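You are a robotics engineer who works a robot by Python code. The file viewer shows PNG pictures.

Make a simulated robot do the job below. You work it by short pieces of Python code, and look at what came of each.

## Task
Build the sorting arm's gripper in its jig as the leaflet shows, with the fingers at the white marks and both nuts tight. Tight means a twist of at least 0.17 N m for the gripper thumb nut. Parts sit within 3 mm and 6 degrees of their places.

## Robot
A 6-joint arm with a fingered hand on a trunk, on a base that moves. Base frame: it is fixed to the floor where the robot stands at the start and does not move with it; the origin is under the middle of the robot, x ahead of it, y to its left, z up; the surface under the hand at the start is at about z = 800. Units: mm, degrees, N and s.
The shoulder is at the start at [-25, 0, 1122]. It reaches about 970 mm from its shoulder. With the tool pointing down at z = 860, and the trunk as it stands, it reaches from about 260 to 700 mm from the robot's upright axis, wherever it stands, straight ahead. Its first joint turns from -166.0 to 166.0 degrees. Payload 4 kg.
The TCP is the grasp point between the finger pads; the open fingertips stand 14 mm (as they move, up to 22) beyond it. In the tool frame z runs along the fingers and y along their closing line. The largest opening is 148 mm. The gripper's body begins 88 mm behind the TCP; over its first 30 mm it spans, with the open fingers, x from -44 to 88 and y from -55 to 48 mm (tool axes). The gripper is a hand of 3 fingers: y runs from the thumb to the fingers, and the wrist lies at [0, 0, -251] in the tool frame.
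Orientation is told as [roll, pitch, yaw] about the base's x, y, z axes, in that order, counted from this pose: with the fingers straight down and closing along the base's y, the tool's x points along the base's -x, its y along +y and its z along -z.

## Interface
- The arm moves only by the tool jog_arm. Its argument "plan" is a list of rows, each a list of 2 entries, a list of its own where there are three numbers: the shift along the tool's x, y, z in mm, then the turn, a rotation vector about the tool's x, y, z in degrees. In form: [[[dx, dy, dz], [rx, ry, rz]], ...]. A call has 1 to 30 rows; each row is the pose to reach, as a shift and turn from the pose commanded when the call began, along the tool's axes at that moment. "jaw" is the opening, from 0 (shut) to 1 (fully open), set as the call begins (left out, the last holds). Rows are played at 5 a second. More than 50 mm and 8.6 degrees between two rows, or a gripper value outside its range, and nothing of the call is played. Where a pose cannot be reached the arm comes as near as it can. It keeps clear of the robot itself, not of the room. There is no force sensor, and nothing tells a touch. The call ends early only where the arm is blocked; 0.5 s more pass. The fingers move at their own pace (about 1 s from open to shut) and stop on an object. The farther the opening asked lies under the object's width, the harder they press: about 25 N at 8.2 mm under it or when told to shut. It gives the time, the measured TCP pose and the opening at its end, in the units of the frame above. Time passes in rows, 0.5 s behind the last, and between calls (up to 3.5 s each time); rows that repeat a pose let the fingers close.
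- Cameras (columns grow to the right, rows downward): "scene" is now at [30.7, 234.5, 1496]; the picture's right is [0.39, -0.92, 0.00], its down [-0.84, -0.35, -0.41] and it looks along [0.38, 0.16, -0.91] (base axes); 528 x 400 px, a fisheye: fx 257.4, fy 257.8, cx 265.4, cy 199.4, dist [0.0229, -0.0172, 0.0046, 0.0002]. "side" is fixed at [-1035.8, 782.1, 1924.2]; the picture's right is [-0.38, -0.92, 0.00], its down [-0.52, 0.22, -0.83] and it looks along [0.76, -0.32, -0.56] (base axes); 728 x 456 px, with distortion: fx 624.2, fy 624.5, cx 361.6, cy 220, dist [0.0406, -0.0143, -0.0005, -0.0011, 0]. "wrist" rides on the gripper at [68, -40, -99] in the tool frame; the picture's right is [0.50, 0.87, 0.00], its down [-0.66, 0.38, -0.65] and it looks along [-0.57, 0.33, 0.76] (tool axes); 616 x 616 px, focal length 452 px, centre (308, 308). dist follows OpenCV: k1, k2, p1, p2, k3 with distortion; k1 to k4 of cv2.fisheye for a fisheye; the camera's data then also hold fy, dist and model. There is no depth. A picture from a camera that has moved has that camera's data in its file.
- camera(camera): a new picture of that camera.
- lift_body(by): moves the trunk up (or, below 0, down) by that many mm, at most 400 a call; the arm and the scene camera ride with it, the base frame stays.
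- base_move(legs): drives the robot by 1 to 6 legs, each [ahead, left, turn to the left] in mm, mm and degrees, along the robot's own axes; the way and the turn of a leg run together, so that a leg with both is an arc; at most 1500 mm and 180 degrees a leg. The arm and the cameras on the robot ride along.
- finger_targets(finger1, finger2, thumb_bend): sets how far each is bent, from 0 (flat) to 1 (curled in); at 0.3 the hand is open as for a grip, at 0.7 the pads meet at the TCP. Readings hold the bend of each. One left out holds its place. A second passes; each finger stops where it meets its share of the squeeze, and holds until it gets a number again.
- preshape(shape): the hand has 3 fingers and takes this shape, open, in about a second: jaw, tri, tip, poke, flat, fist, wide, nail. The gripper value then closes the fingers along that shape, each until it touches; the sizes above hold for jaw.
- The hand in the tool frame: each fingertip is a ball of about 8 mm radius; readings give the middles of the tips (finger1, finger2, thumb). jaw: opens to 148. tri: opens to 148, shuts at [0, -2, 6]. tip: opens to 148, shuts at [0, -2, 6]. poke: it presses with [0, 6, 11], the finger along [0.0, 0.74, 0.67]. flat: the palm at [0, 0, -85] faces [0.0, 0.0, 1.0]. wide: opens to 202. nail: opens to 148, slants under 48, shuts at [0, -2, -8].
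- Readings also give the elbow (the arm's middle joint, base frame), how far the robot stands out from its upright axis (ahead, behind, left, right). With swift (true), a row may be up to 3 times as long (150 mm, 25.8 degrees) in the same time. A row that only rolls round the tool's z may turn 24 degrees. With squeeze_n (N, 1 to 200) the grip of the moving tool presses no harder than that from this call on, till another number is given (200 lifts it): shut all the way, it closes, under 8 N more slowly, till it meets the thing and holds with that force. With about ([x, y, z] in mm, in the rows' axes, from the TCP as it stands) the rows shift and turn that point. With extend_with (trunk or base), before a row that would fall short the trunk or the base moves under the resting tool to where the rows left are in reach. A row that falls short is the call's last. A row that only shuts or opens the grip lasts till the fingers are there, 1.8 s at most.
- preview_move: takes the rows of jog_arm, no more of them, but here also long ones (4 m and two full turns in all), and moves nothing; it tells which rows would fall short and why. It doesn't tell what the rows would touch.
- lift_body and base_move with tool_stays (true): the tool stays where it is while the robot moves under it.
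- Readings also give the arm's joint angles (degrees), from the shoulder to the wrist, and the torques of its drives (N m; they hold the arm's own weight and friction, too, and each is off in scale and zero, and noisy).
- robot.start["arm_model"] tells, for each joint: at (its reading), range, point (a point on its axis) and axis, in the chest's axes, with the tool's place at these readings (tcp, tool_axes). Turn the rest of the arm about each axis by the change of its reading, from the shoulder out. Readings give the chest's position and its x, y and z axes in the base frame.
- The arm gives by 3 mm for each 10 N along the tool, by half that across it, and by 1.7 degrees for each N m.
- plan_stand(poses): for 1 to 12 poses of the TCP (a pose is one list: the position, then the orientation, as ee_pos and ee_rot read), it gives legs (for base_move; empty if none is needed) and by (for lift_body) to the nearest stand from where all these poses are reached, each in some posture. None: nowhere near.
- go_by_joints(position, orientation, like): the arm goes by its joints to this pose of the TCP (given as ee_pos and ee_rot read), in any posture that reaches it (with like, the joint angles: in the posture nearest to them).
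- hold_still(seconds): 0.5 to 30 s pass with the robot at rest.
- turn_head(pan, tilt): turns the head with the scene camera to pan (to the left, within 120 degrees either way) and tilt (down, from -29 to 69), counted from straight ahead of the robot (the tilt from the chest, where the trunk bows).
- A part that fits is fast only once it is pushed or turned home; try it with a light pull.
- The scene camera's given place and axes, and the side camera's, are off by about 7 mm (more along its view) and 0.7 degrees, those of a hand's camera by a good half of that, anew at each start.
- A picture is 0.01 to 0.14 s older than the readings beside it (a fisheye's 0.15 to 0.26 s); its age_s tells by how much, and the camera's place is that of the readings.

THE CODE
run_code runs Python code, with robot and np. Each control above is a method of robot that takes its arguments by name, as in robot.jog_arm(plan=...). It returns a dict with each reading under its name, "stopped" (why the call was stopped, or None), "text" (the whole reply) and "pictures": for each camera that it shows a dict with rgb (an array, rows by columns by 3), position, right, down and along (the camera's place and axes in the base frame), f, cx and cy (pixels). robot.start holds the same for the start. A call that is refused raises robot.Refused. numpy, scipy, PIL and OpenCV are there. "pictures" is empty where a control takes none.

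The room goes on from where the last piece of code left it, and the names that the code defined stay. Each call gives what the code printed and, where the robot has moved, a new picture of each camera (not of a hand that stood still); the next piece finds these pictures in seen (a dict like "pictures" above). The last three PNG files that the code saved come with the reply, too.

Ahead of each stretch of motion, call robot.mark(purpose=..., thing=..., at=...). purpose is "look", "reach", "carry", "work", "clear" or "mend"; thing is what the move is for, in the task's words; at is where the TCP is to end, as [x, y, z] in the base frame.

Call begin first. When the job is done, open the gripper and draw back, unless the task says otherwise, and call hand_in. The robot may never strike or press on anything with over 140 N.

Request:
begin()

```text
The code runs in /workdir/runs/start0.
clock: 0.0
ee_pos: [404.5, -35.6, 1105.3]
ee_rot: [0.0, 0.0, 0.0]
finger_gap: 147.9
shape: jaw
bend: [0.3, 0.3, 0.3]
fingertips: [[71.3, 41.0, 6.4], [-70.4, 41.5, 5.8], [0.6, -81.6, 5.7]]
joint angles: [5.2, 3.3, 0.0, 106.5, 0.8, 62.4, -95.5]
joint torques: [-0.52, -12.37, 0.26, -4.41, 0.06, 0.18, 0.04]
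elbow: [83.8, -5.4, 1482.5]
trunk travel left (down, up): [-272.0, 45.0]
robot x, y, heading: [-1.4, -0.9, 0.3]
stands out: [489.0, 280.0, 368.0, 260.0]
chest position: [-56.0, 0.2, 1125.5]
chest axes: [[0.9908, 0.0, -0.1357], [0.0, 1.0, 0.0], [0.1357, 0.0, 0.9908]]
head pan, tilt: [22.8, 65.8]
at 0 s; pictures: scene, wrist, side
```

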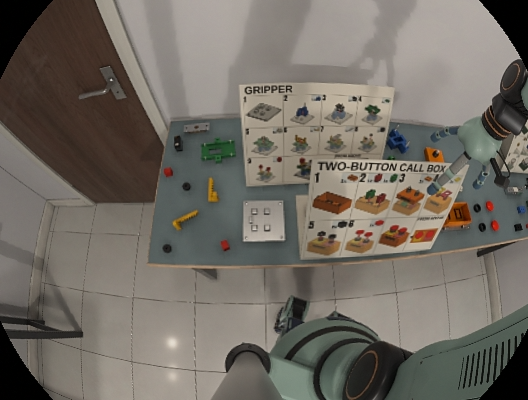

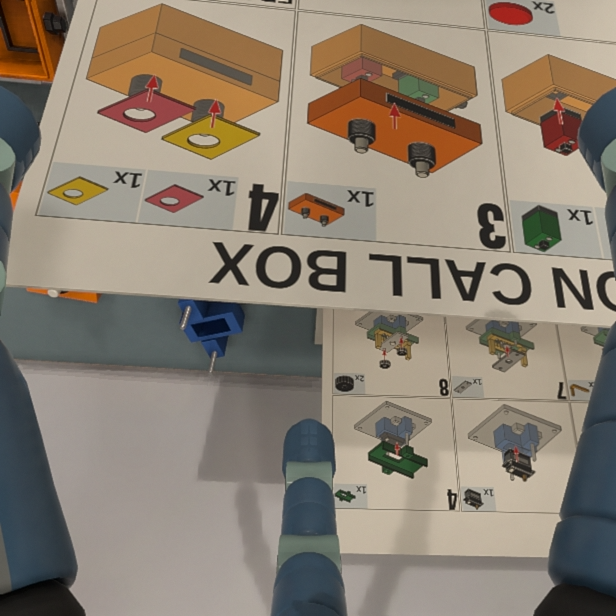

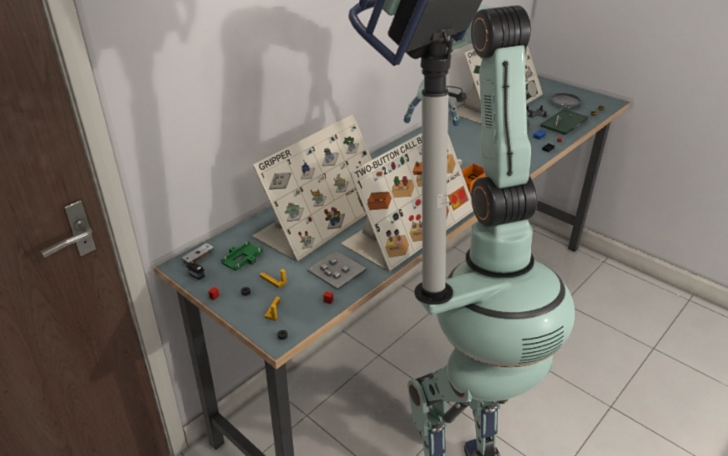

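```python
import cv2, json
from PIL import Image
S=robot.start
print(S.keys())
for k,v in S.items():
    if k not in('pictures','text'): print(k,v)
for k,p in S['pictures'].items():
    print(k,{a:(b if a!='rgb' else b.shape) for a,b in p.items()})
def save(img,name,box=None,sc=3):
    if box is not None:
        img=img[box[1]:box[3],box[0]:box[2]]
    im=cv2.resize(img,None,fx=sc,fy=sc,interpolation=cv2.INTER_CUBIC)
    Image.fromarray(im).save(name)
save(S['pictures']['scene']['rgb'],'a.png',(140,70,470,280),4)
save(S['pictures']['side']['rgb'],'b.png',(150,100,500,380),4)
save(S['pictures']['wrist']['rgb'][::-1,::-1].copy(),'c.png',(0,40,460,340),3)
```

```text
dict_keys(['stopped', 'text', 'clock', 'ee_pos', 'ee_rot', 'finger_gap', 'shape', 'bend', 'fingertips', 'joint angles', 'joint torques', 'elbow', 'trunk travel left (down, up)', 'robot x, y, heading', 'stands out', 'chest position', 'chest axes', 'head pan, tilt', 'pictures', 'arm_model'])
stopped None
clock 0.0
ee_pos [404.5, -35.6, 1105.3]
ee_rot [0.0, 0.0, 0.0]
finger_gap 147.9
shape jaw
bend [0.3, 0.3, 0.3]
fingertips [[71.3, 41.0, 6.4], [-70.4, 41.5, 5.8], [0.6, -81.6, 5.7]]
joint angles [5.2, 3.3, 0.0, 106.5, 0.8, 62.4, -95.5]
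joint torques [-0.52, -12.37, 0.26, -4.41, 0.06, 0.18, 0.04]
elbow [83.8, -5.4, 1482.5]
trunk travel left (down, up) [-272.0, 45.0]
robot x, y, heading [-1.4, -0.9, 0.3]
stands out [489.0, 280.0, 368.0, 260.0]
chest position [-56.0, 0.2, 1125.5]
chest axes [[0.9908, 0.0, -0.1357], [0.0, 1.0, 0.0], [0.1357, 0.0, 0.9908]]
head pan, tilt [22.8, 65.8]
arm_model {'at': [5.2, 3.28, 0.0, 106.54, 0.8, 62.4, -95.52], 'range': [[-164.0, 164.0], [-84.0, 118.0], [0.0, 0.0], [2.0, 147.0], [-164.0, 164.0], [-115.0, 115.0], [-172.0, 172.0]], 'point': [[30.0, 0.0, -167.5], [30.0, 0.0, 0.0], [36.4, -0.6, 112.1], [89.1, -5.4, 371.6], [205.6, -16.0, 369.9], [425.8, -36.0, 290.2], [435.3, -36.0, 220.8]], 'axis': [[0.0, 0.0, -1.0], [0.0907, 0.9959, 0.0], [0.0, 0.0, 0.0], [0.0907, 0.9959, 0.0], [0.9369, -0.0853, -0.3391], [0.0954, 0.9954, 0.0131], [0.136, 0.0, -0.9907]], 'slides': [False, False, False, False, False, False, False], 'tcp': [459.9, -36.0, 41.8], 'tool_axes': [[-0.9907, 0.0, -0.136], [0.0, 1.0, 0.0], [0.136, 0.0, -0.9907]]}
scene {'position': array([  30.7,  234.5, 1496. ]), 'right': array([ 0.3873, -0.9219,  0.    ]), 'down': array([-0.8409, -0.3533, -0.4099]), 'along': array([ 0.3779,  0.1588, -0.9121]), 'f': 257.4, 'cx': 265.4, 'cy': 199.4, 'fy': 257.8, 'dist': array([ 0.0229, -0.0172,  0.0046,  0.0002]), 'model': 'fisheye', 'age_s': 0.189, 'rgb': (400, 528, 3)}
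wrist {'position': array([ 337.5,  -75.2, 1204. ]), 'right': array([-5.012e-01,  8.653e-01,  1.000e-04]), 'down': array([0.655 , 0.3793, 0.6535]), 'along': array([ 0.5656,  0.3275, -0.7569]), 'f': 452.4, 'cx': 308.0, 'cy': 308.0, 'age_s': 0.025, 'rgb': (616, 616, 3)}
side {'position': array([-1035.8,   782.1,  1924.2]), 'right': array([-0.3836, -0.9235,  0.    ]), 'down': array([-0.5196,  0.2158, -0.8267]), 'along': array([ 0.7635, -0.3171, -0.5627]), 'f': 624.2, 'cx': 361.6, 'cy': 220.0, 'fy': 624.5, 'dist': array([ 0.0406, -0.0143, -0.0005, -0.0011,  0.    ]), 'model': 'radial', 'age_s': 0.078, 'rgb': (456, 728, 3)}
at 0 s; pictures: a.png, b.png, c.png
```

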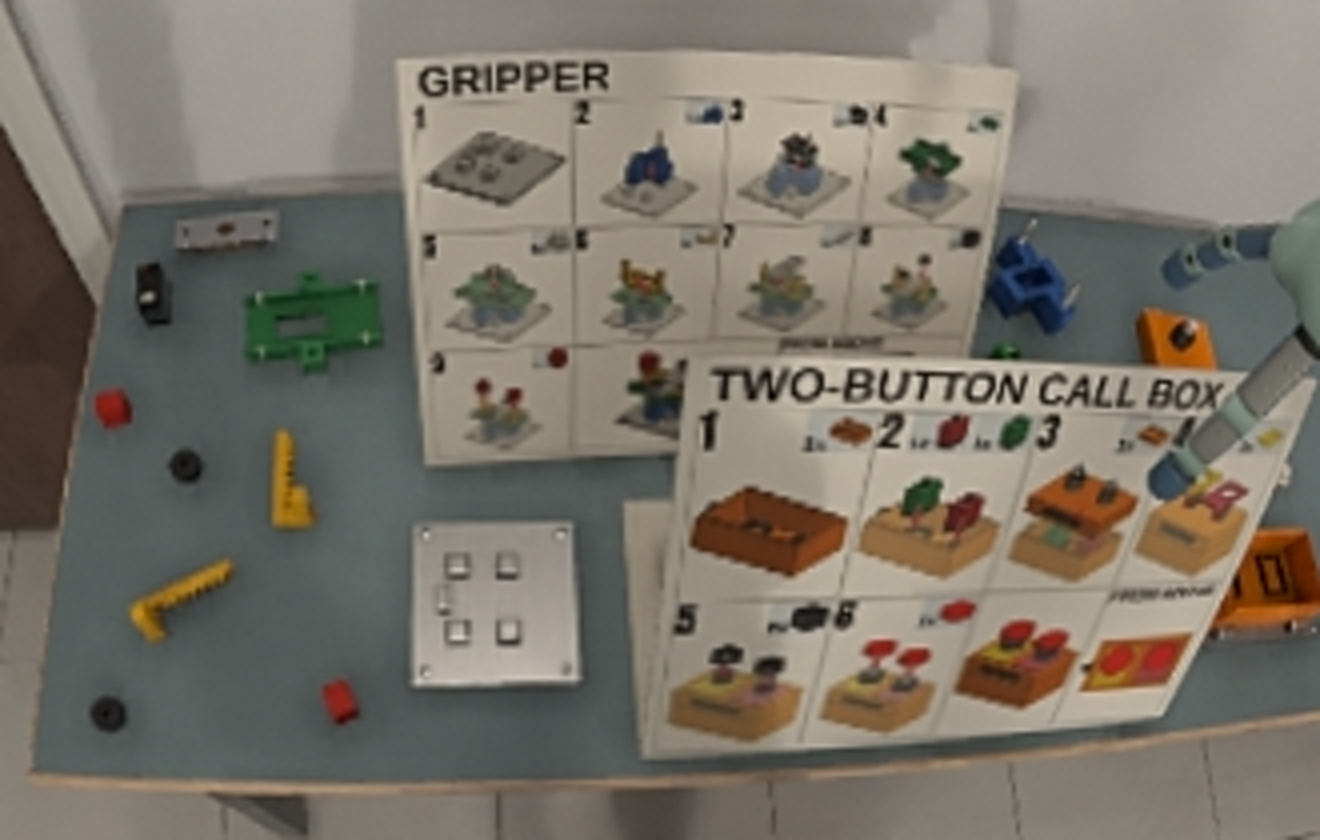

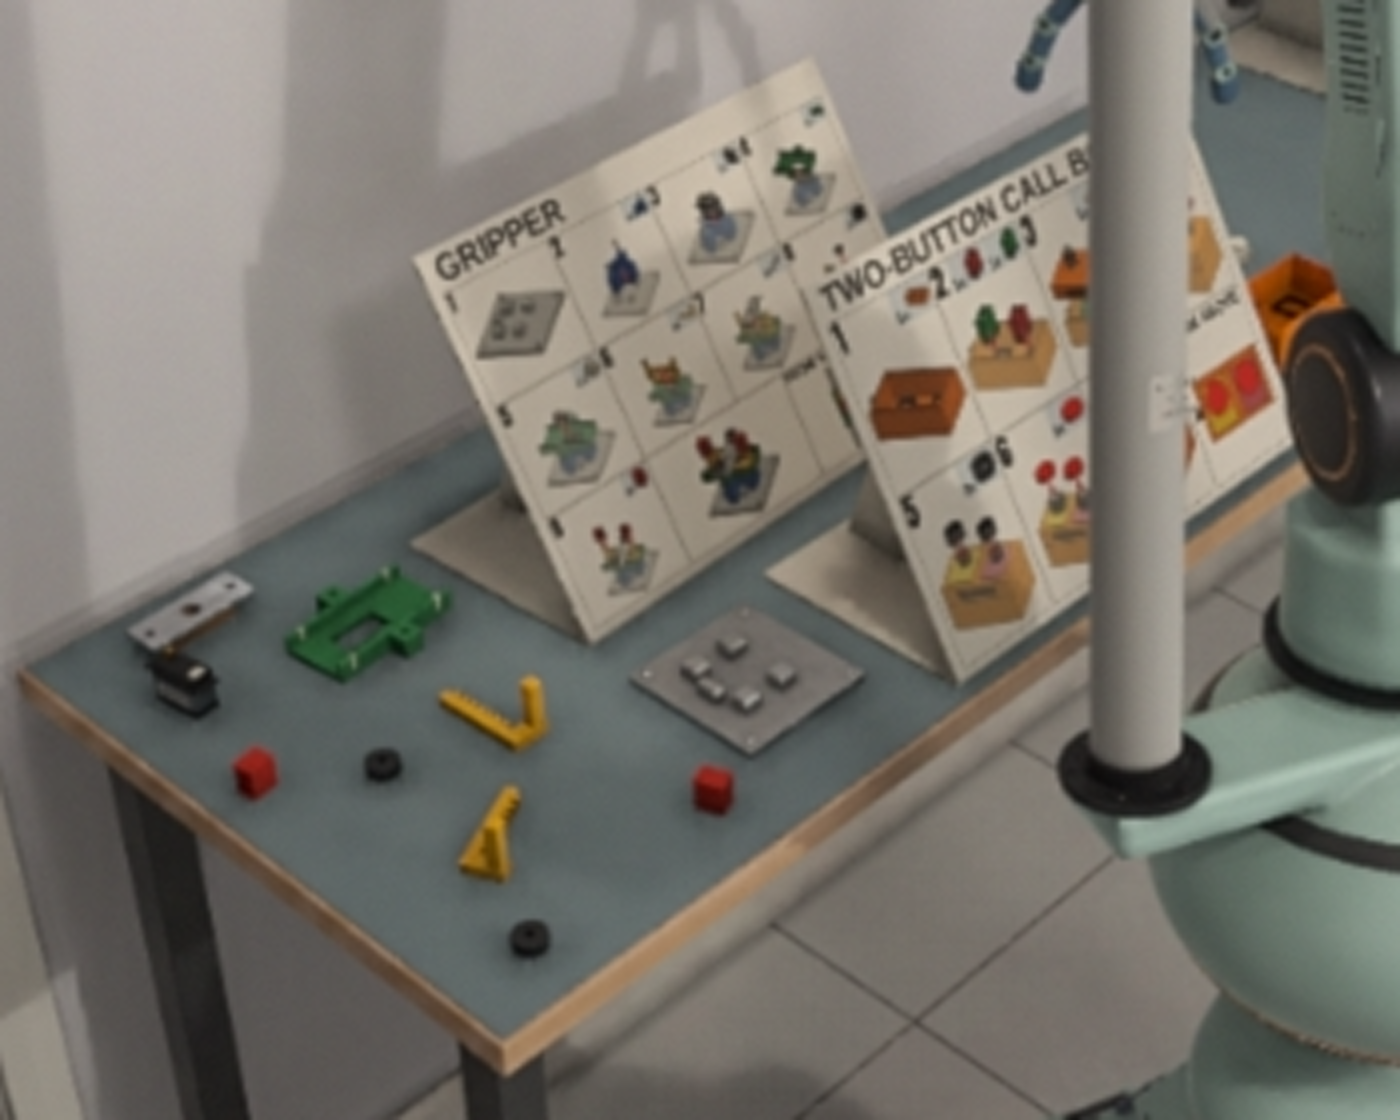

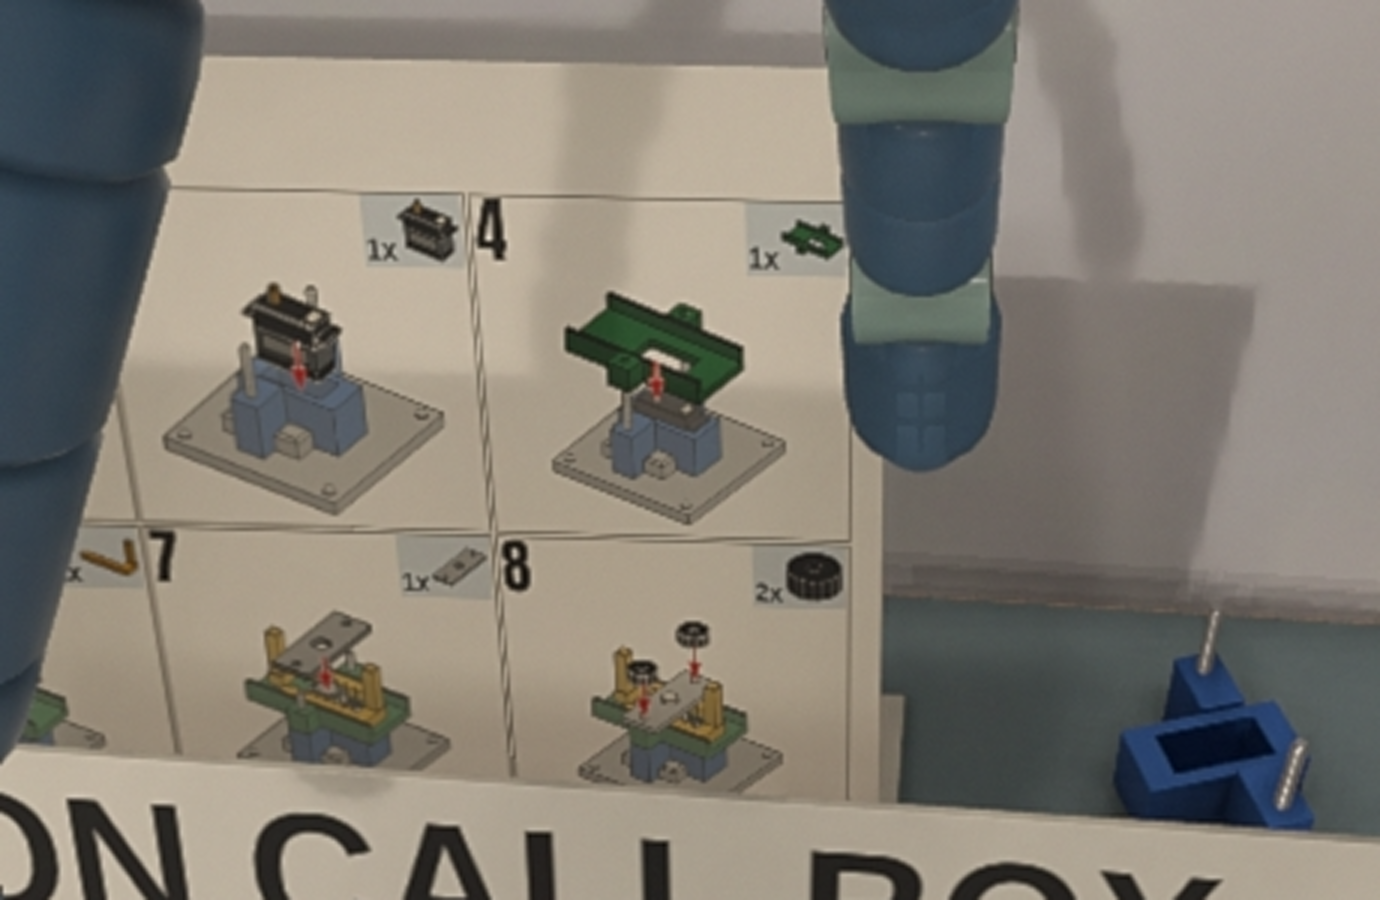

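```python
from scipy.spatial.transform import Rotation as Rot
def ray(p,u,v):
    f=p['f'];fy=p.get('fy',f)
    K=np.array([[f,0,p['cx']],[0,fy,p['cy']],[0,0,1.]])
    pt=np.array([[[u,v]]],float)
    m=p.get('model')
    if m=='fisheye': x,y=cv2.fisheye.undistortPoints(pt,K,np.array(p['dist'],float))[0,0]
    elif m: x,y=cv2.undistortPoints(pt,K,np.array(p['dist'],float))[0,0]
    else: x,y=(u-p['cx'])/f,(v-p['cy'])/fy
    d=x*np.array(p['right'])+y*np.array(p['down'])+np.array(p['along'])
    return np.array(p['position'],float),d/np.linalg.norm(d)
def onz(p,u,v,z):
    o,d=ray(p,u,v); return o+d*(z-o[2])/d[2]
def proj(p,X):
    X=np.atleast_2d(np.array(X,float))-p['position']
    c=np.stack([X@p['right'],X@p['down'],X@p['along']],1)
    f=p['f'];fy=p.get('fy',f)
    K=np.array([[f,0,p['cx']],[0,fy,p['cy']],[0,0,1.]])
    m=p.get('model')
    if m=='fisheye': return cv2.fisheye.projectPoints(c[:,None,:],np.zeros(3),np.zeros(3),K,np.array(p['dist'],float))[0][:,0]
    if m: return cv2.projectPoints(c,np.zeros(3),np.zeros(3),K,np.array(p['dist'],float))[0][:,0]
    return np.stack([c[:,0]/c[:,2]*f+p['cx'],c[:,1]/c[:,2]*fy+p['cy']],1)
def tri(obs):
    A=np.zeros((3,3));b=np.zeros(3);rs=[]
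    for p,u,v in obs:
        o,d=ray(p,u,v);M=np.eye(3)-np.outer(d,d);A+=M;b+=M@o;rs.append((o,M))
    X=np.linalg.solve(A,b)
    return X,[round(float(np.linalg.norm(M@(X-o))),2) for o,M in rs]
np.set_printoptions(precision=1,suppress=True,linewidth=160)
P0=S['pictures']
def sc(u,v): return (P0['scene'],140+u/4-.375,70+v/4-.375)
def sd(u,v): return (P0['side'],150+u/4-.375,100+v/4-.375)
pts={'jigNL':((413,686),(750,752)),'jigFL':((413,523),(633,680)),'jigFR':((577,520),(745,605)),'jigNR':((582,683),(863,673)),
'nutA':((185,465),(382,764)),'nutB':((108,713),(530,937)),'padA':((113,408),(255,772)),'padB':((340,700),(713,790)),
'tableNL':((30,773),(503,1045)),'tableFL':((124,205),(20,672)),'leafTL':((397,60),(414,260)),'leafTR':((1018,70),(808,58)),'leafBL':((425,465),(594,642)),
'cbTL':((688,358),(803,285)),'cbBL':((645,757),(958,686)),'cbbase':((624,502),(767,574)),'servo':((153,290),(186,675)),'cover':((227,229),(192,609)),'deck':((313,322),(368,622))}
for k,(a,b) in pts.items():
    X,e=tri([sc(*a),sd(*b)]);print(k,X,e,onz(*sc(*a),800))
for k,a in {'housing':(1030,285),'green':(1005,352),'cbTR':(1316,380),'cbBR':(1165,714),'tableR':(1300,714),'tableFR':(1140,213),'orange':(1180,340)}.items(): print(k,onz(*sc(*a),800),onz(*sc(*a),830))
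save(P0['scene']['rgb'],'a.png',(370,90,528,260),7)
save(P0['side']['rgb'],'b.png',(430,30,650,220),5)
```

```text
jigNL [167.7 355.1 839.1] [2.17, 2.17] [177.2 364.3 800. ]
jigFL [273.6 403.1 837.9] [3.69, 3.69] [290.3 416.1 800. ]
jigFR [321.9 299.9 837.8] [1.36, 1.36] [339.6 304.8 800. ]
jigNR [212.5 253.8 841.7] [1.45, 1.45] [224.9 256.4 800. ]
nutA [251.8 582.6 837.3] [1.25, 1.25] [265.3 603.5 800. ]
nutB [ 63.4 539.4 835.2] [3.68, 3.68] [ 67.4 559.3 800. ]
padA [271.1 661.7 841.3] [0.99, 0.99] [287.1 689.6 800. ]
padB [138.2 393.3 843.2] [3.57, 3.57] [147.5 407.1 800. ]
tableNL [ -0.9 577.4 821.4] [5.28, 5.28] [  1.  593.5 800. ]
tableFL [463.6 789.1 822.3] [0.65, 0.65] [478.6 808.2 800. ]
leafTL [ 453.3  481.2 1088.6] [3.24, 3.24] [745.6 651.1 800. ]
leafTR [ 608.7  127.1 1107.8] [6.48, 6.48] [1050.4   37.1  800. ]
leafBL [317.9 414.9 841.8] [1.66, 1.66] [337.6 427.9 800. ]
cbTL [ 302.7  257.1 1102.1] [1.29, 1.29] [509.4 272.7 800. ]
cbBL [182.8 196.3 834.5] [2.72, 2.72] [192.2 196.8 800. ]
cbbase [345.9 273.7 841.9] [1.46, 1.46] [367.1 277.5 800. ]
servo [374.3 685.4 853. ] [0.05, 0.05] [402.6 722.6 800. ]
cover [458.2 666.6 844. ] [1.21, 1.21] [485.8 694.5 800. ]
deck [402.8 553.5 838.2] [1.36, 1.36] [423.2 570.7 800. ]
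housing [728.3  -3.5 800. ] [698.2   6.7 830. ]
green [638.2  11.2 800. ] [612.   20.8 830. ]
cbTR [ 783.3 -348.5  800. ] [ 750.9 -323.3  830. ]
cbBR [ 366.2 -191.2  800. ] [ 351.7 -172.9  830. ]
tableR [ 413.9 -336.9  800. ] [ 397.4 -312.2  830. ]
tableFR [ 896.4 -119.6  800. ] [ 859.1 -104.4  830. ]
orange [ 744.6 -170.9  800. ] [ 713.8 -153.5  830. ]
at 0 s; pictures: a.png, b.png
```

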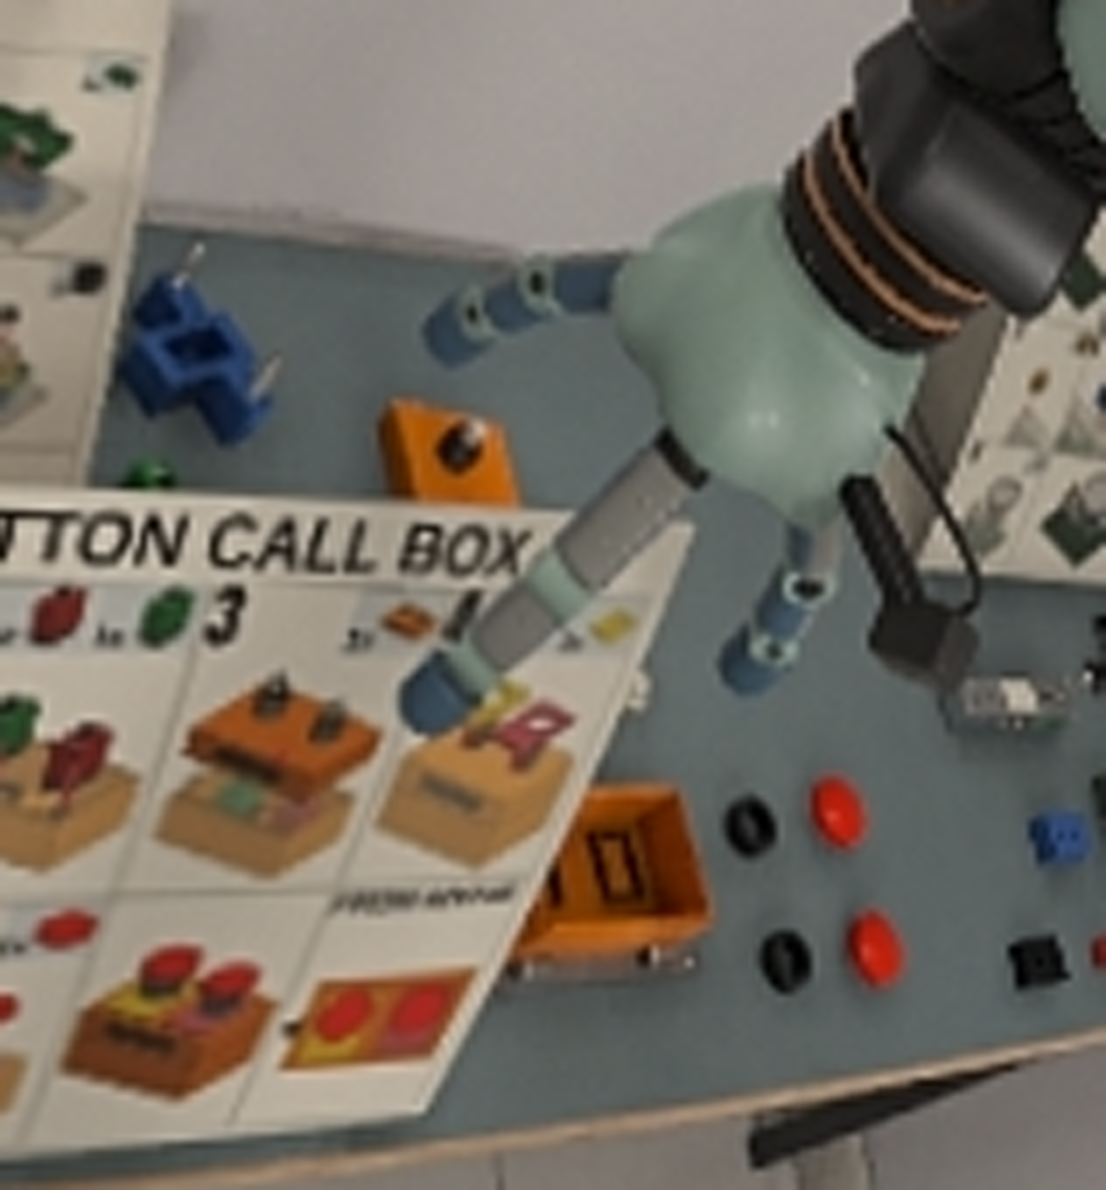

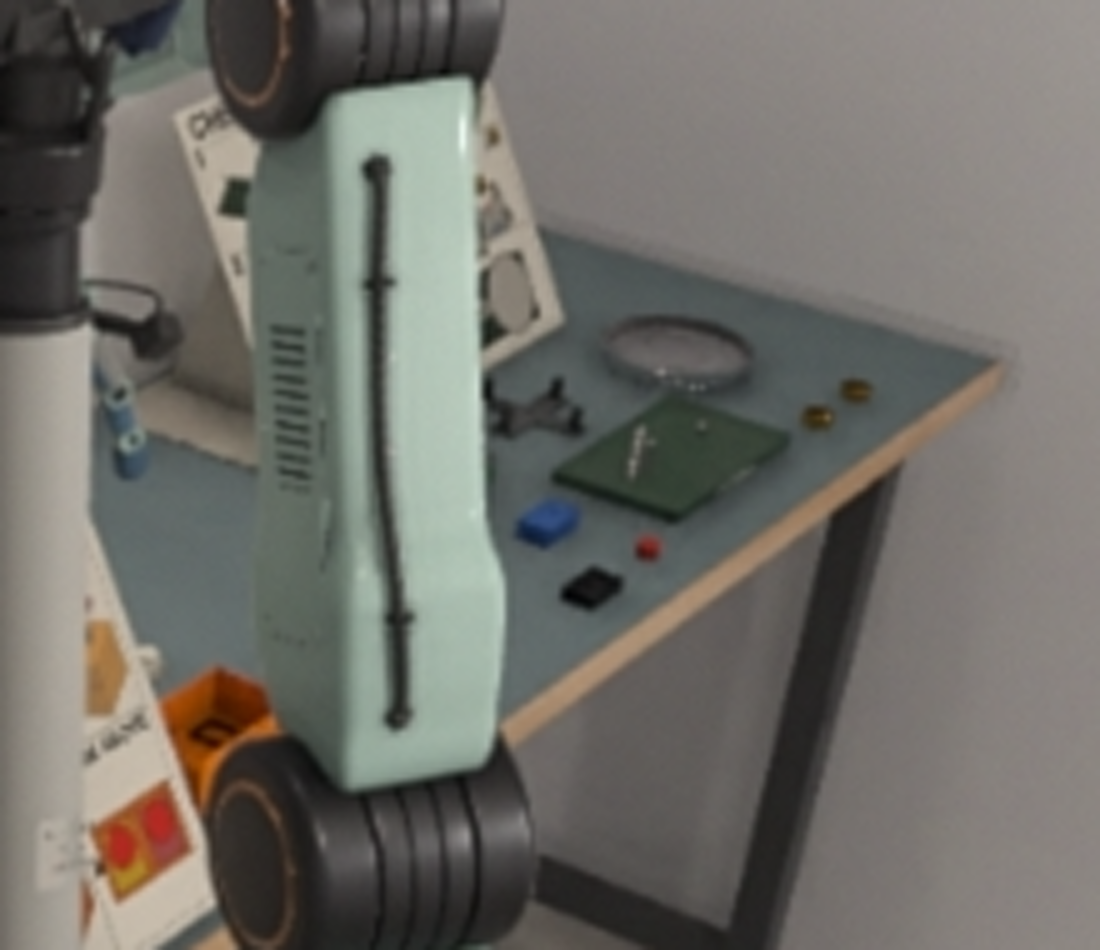

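```python
TH=np.radians(24.4); Ut=np.array([np.cos(TH),np.sin(TH),0]); Vt=np.array([-np.sin(TH),np.cos(TH),0])
def T(u,v,z): return u*Ut+v*Vt+np.array([0,0,z])
def toT(X): X=np.array(X,float); return np.array([X@Ut,X@Vt,X[2]])
R0=np.diag([-1.,1,-1])
def RR(r,p,y): return Rot.from_euler('xyz',[r,p,y],degrees=True).as_matrix()@R0
def rpy(R): return Rot.from_matrix(R@R0.T).as_euler('xyz',degrees=True)
X,e=tri([(P0['scene'],460.8,188.3),(P0['side'],460,162)]);print('white',X,toT(X),e)
X,e=tri([(P0['scene'],468.6,164.6),(P0['wrist'],8,285)]);print('cbTR',X,toT(X),e)
X,e=tri([(P0['scene'],394.2,87.2),(P0['wrist'],460-1-882/3,0)]);
X,e=tri([(P0['scene'],398,125),(P0['wrist'],211,371)]);print('stud1',X,toT(X),e)
X,e=tri([(P0['scene'],409,141.5),(P0['wrist'],182,328)]);print('stud2',X,toT(X),e)
for k,(u,v,z) in {'housing':(639,-282,860),'white':(500,-450,840),'cover':(693,418,840),'servo':(624,470,850),'jig':(358,198,860)}.items():
    for yaw in (0,):
        try:
            r=robot.plan_stand(poses=[list(T(u,v,z))+[0,0,yaw]]);print(k,r['text'])
        except Exception as ex: print(k,ex)
```

```text
white [ 572.7 -245.4  882.4] [ 420.2 -460.   882.4] [5.46, 5.46]
cbTR [ 488.3 -121.  1069.6] [ 394.6 -311.9 1069.6] [2.46, 2.46]
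stud1 [732.1  24.5 866.3] [ 676.8 -280.1  866.3] [4.58, 4.58]
stud2 [684.  -26.6 862.7] [ 611.9 -306.7  862.7] [1.6, 1.6]
housing legs: [[150.0, -75.0, 0.0]]
by: 0.0
white legs: [[150.0, -75.0, 0.0]]
by: 0.0
cover legs: [[150.0, 225.0, 0.0], [0.0, 0.0, 15.0]]
by: -200.0
servo legs: [[75.0, 225.0, 0.0], [0.0, 0.0, 15.0]]
by: -100.0
jig legs: []
by: 0.0
at 0 s; pictures: scene, wrist, side
```

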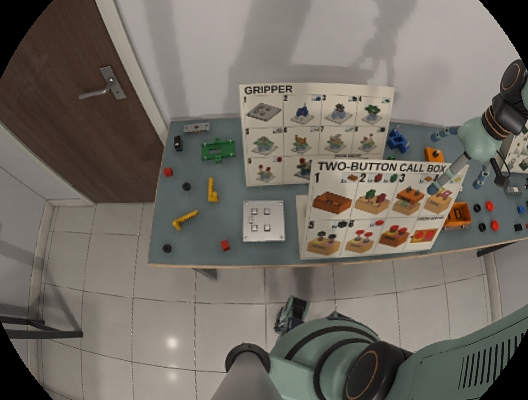

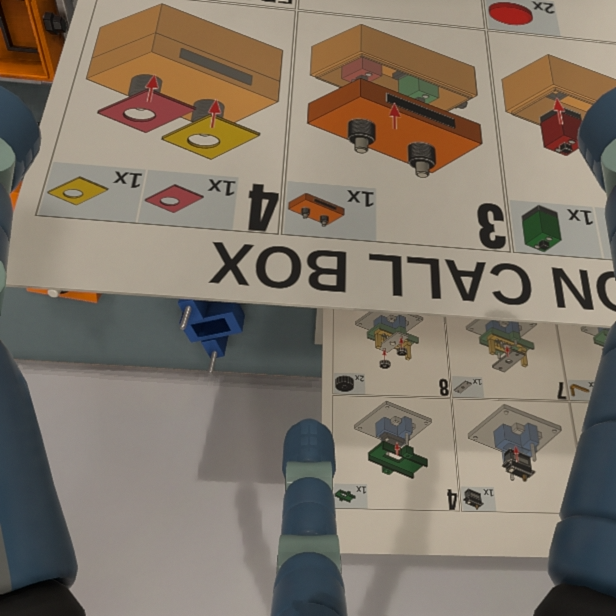

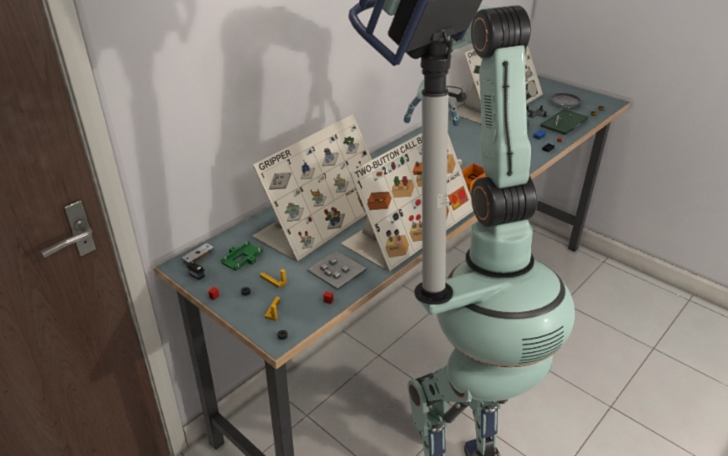

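```python
import pickle,time
from scipy.spatial.transform import Slerp
ST={'r':S,'cmd':(np.array(S['ee_pos']),RR(*S['ee_rot']))}
LOG=[]
def meas(r=None):
    r=r or ST['r']; return np.array(r['ee_pos'],float),RR(*r['ee_rot'])
def show(r):
    print('t',r['clock'],'pos',r['ee_pos'],'T',toT(r['ee_pos']),'rot',r['ee_rot'],'gap',r['finger_gap'],'stopped',r['stopped'])
    print('  q',r['joint angles'],'tau',r['joint torques'],'base',r['robot x, y, heading'],'chest',r['chest position'])
    print('  tips',r['fingertips'],'bend',r['bend'])
def rows_for(poses,ref=None):
    p0,Ra=ref or ST['cmd']
    return [[[float(x) for x in Ra.T@(p-p0)],[float(x) for x in Rot.from_matrix(Ra.T@R).as_rotvec(degrees=True)]] for p,R in poses]
def interp(way,v=40.,w=7.5,ease=True,ref=None,rnd=0):
    # way: list of (pos,R[,v]); evenly timed rows along the polyline, eased at both ends
    p0,Ra=ref or ST['cmd']; ps=[p0];Rs=[Ra];ts=[0.]
    for it in way:
        p,R=np.array(it[0],float),it[1]; vv=it[2] if len(it)>2 else v
        d=max(np.linalg.norm(p-ps[-1])/vv,np.degrees(Rot.from_matrix(Rs[-1].T@R).magnitude())/w,1e-3)
        ps.append(p);Rs.append(R);ts.append(ts[-1]+d)
    ts=np.array(ts);ps=np.array(ps);sl=Slerp(ts,Rot.from_matrix(np.array(Rs)))
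    L=ts[-1]
    if ease and L>2:
        n=int(np.ceil(L+1)); st=np.ones(n); st[0]=st[-1]=.5
    else: n=max(1,int(np.ceil(L-1e-6))); st=np.ones(n)
    tt=np.clip(np.cumsum(st)/st.sum()*L,0,L)
    return [(np.array([np.interp(t,ts,ps[:,i]) for i in range(3)]),sl(t).as_matrix()) for t in tt]
def play(poses,quiet=False,**kw):
    for i in range(0,len(poses),30):
        ch=poses[i:i+30]
        r=robot.jog_arm(plan=rows_for(ch),**kw); ST['r']=r; LOG.append(r)
        if r['stopped']:
            print('STOP',r['text']); ST['cmd']=meas(r); break
        ST['cmd']=ch[-1]
    if not quiet: show(r)
    return r
def go(way,v=40.,w=7.5,hold=0,ease=True,**kw):
    ps=interp(way,v,w,ease); ps+= [ps[-1]]*hold
    return play(ps,**kw)
def prev(way):
    ps=interp(way,v=80,w=15,ease=False)
    if len(ps)>30: ps=[ps[int(i)] for i in np.linspace(0,len(ps)-1,30)]
    r=robot.preview_move(plan=rows_for(ps)); print(r['text']); return r
PICS={}
def snap(name,cam='wrist',n=1):
    ims=[]
    for i in range(n):
        r=robot.camera(camera=cam); p=r['pictures'][cam]; ims.append(p['rgb'].astype(np.float32))
    p=dict(p); p['rgb']=np.clip(np.mean(ims,0)+.5,0,255).astype(np.uint8)
    rr=r if 'ee_pos' in r else ST['r']
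    p['ee']=meas(rr); p['tips']=rr['fingertips']; PICS[name]=p
    pickle.dump(PICS,open('pics.pkl','wb'))
    return p
PICS['w0']=dict(P0['wrist'],ee=meas(S),tips=S['fingertips']);PICS['s0']=P0['scene'];PICS['d0']=P0['side']
p,R=ST['cmd']
way=[(p+[0,0,35],R),(T(445,60,1140),RR(0,0,-5.6))]
prev(way)
robot.mark(purpose='look',thing='gripper leaflet',at=[float(x) for x in way[-1][0]])
go(way)
p=snap('leafA',n=4)
save(p['rgb'][::-1,::-1].copy(),'a.png',None,2.5)
```

```text
every row is in reach
fingertips at the last pose, as now bent (base frame): [[315.0, 286.0, 1134.0], [457.0, 272.0, 1134.0], [374.0, 156.0, 1134.0]]
t 2.3 pos [384.4, 240.3, 1139.1] T [ 449.3   60.  1139.1] rot [0.0, 0.0, -5.5] gap 147.9 stopped None
  q [-32.9, 8.9, 0.0, 94.5, -4.5, 70.0, -50.3] tau [-1.27, -14.13, 0.24, -4.45, 0.14, 0.17, -0.01] base [-1.4, -0.9, 0.3] chest [-56.0, 0.2, 1125.6]
  tips [[71.3, 41.0, 6.4], [-70.4, 41.5, 5.8], [0.6, -81.6, 5.7]] bend [0.3, 0.3, 0.3]
at 2 s; pictures: scene, wrist, side, a.png
```

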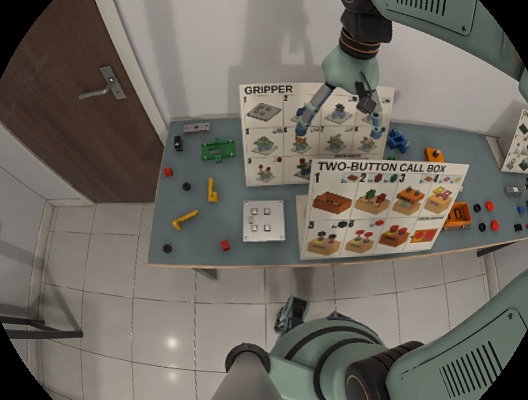

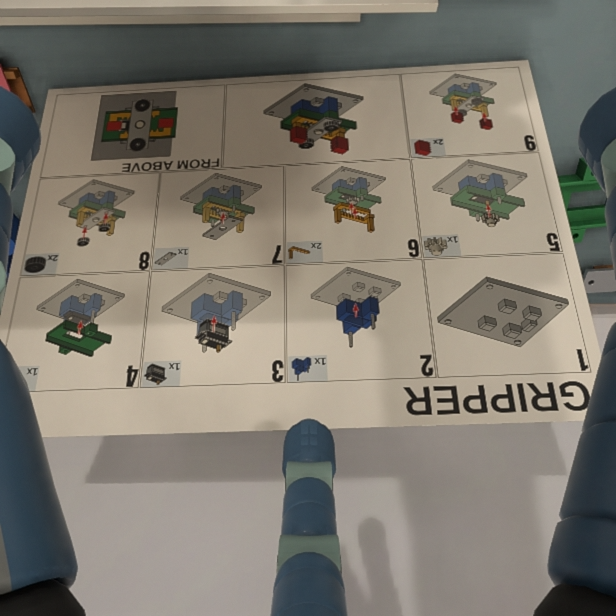

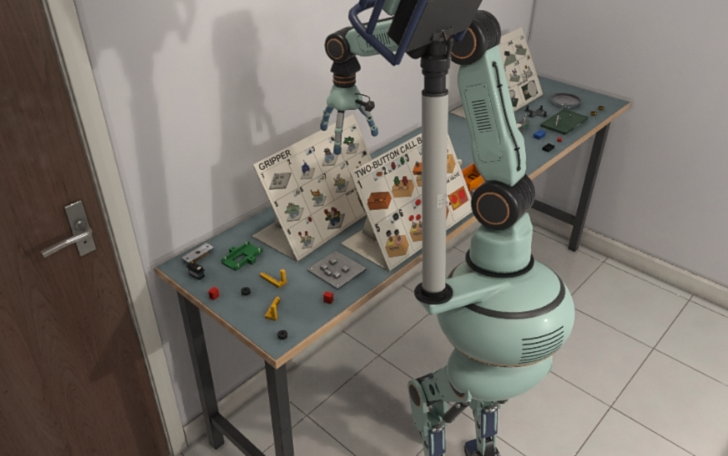

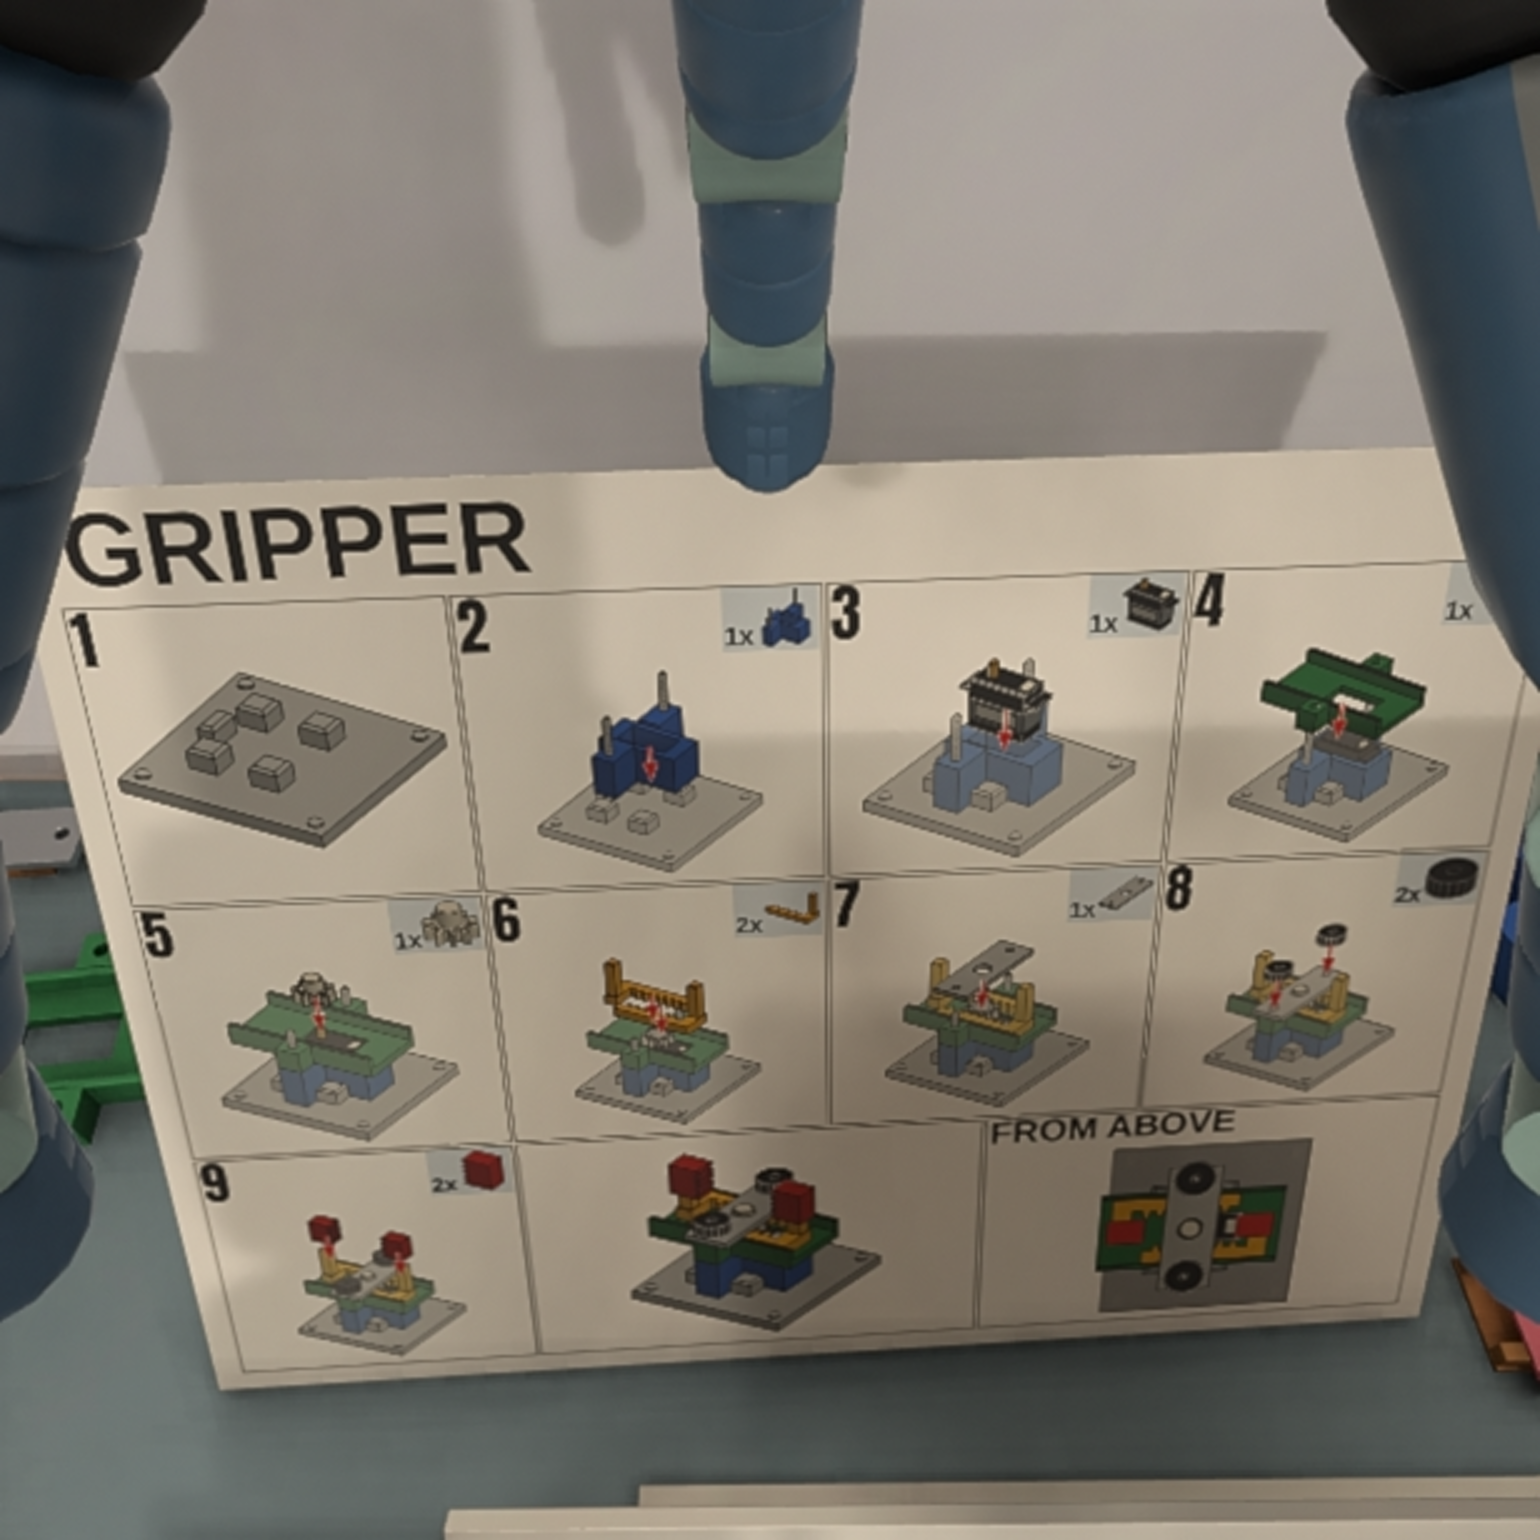

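```python
p=snap('leafA',n=12)
im=p['rgb'][::-1,::-1].copy()
def enh(img,sc,g=0.7):
    x=cv2.resize(img,None,fx=sc,fy=sc,interpolation=cv2.INTER_LANCZOS4).astype(np.float32)/255
    x=np.clip(x+0.8*(x-cv2.GaussianBlur(x,(0,0),sc*0.9)),0,1)
    return (x**g*255).astype(np.uint8)
Image.fromarray(enh(im[445:535,245:535],6)).save('a.png')
Image.fromarray(enh(im[350:460,70:340],6)).save('b.png')
Image.fromarray(enh(im[225:350,200:470],6)).save('c.png')
print(ST['r']['text'])
```

```text
clock: 2.3
ee_pos: [384.4, 240.3, 1139.1]
ee_rot: [0.0, 0.0, -5.5]
finger_gap: 147.9
shape: jaw
bend: [0.3, 0.3, 0.3]
fingertips: [[71.3, 41.0, 6.4], [-70.4, 41.5, 5.8], [0.6, -81.6, 5.7]]
joint angles: [-32.9, 8.9, 0.0, 94.5, -4.5, 70.0, -50.3]
joint torques: [-1.27, -14.13, 0.24, -4.45, 0.14, 0.17, -0.01]
elbow: [100.9, 54.2, 1470.5]
joints allow a turn about the tool's z of: [220.0, -120.0]
trunk travel left (down, up): [-272.0, 45.0]
robot x, y, heading: [-1.4, -0.9, 0.3]
stands out: [471.0, 280.0, 368.0, 260.0]
chest position: [-56.0, 0.2, 1125.6]
chest axes: [[0.9908, 0.0, -0.1357], [0.0, 1.0, 0.0], [0.1357, 0.0, 0.9908]]
head pan, tilt: [22.8, 65.8]
at 2 s; pictures: a.png, b.png, c.png
```

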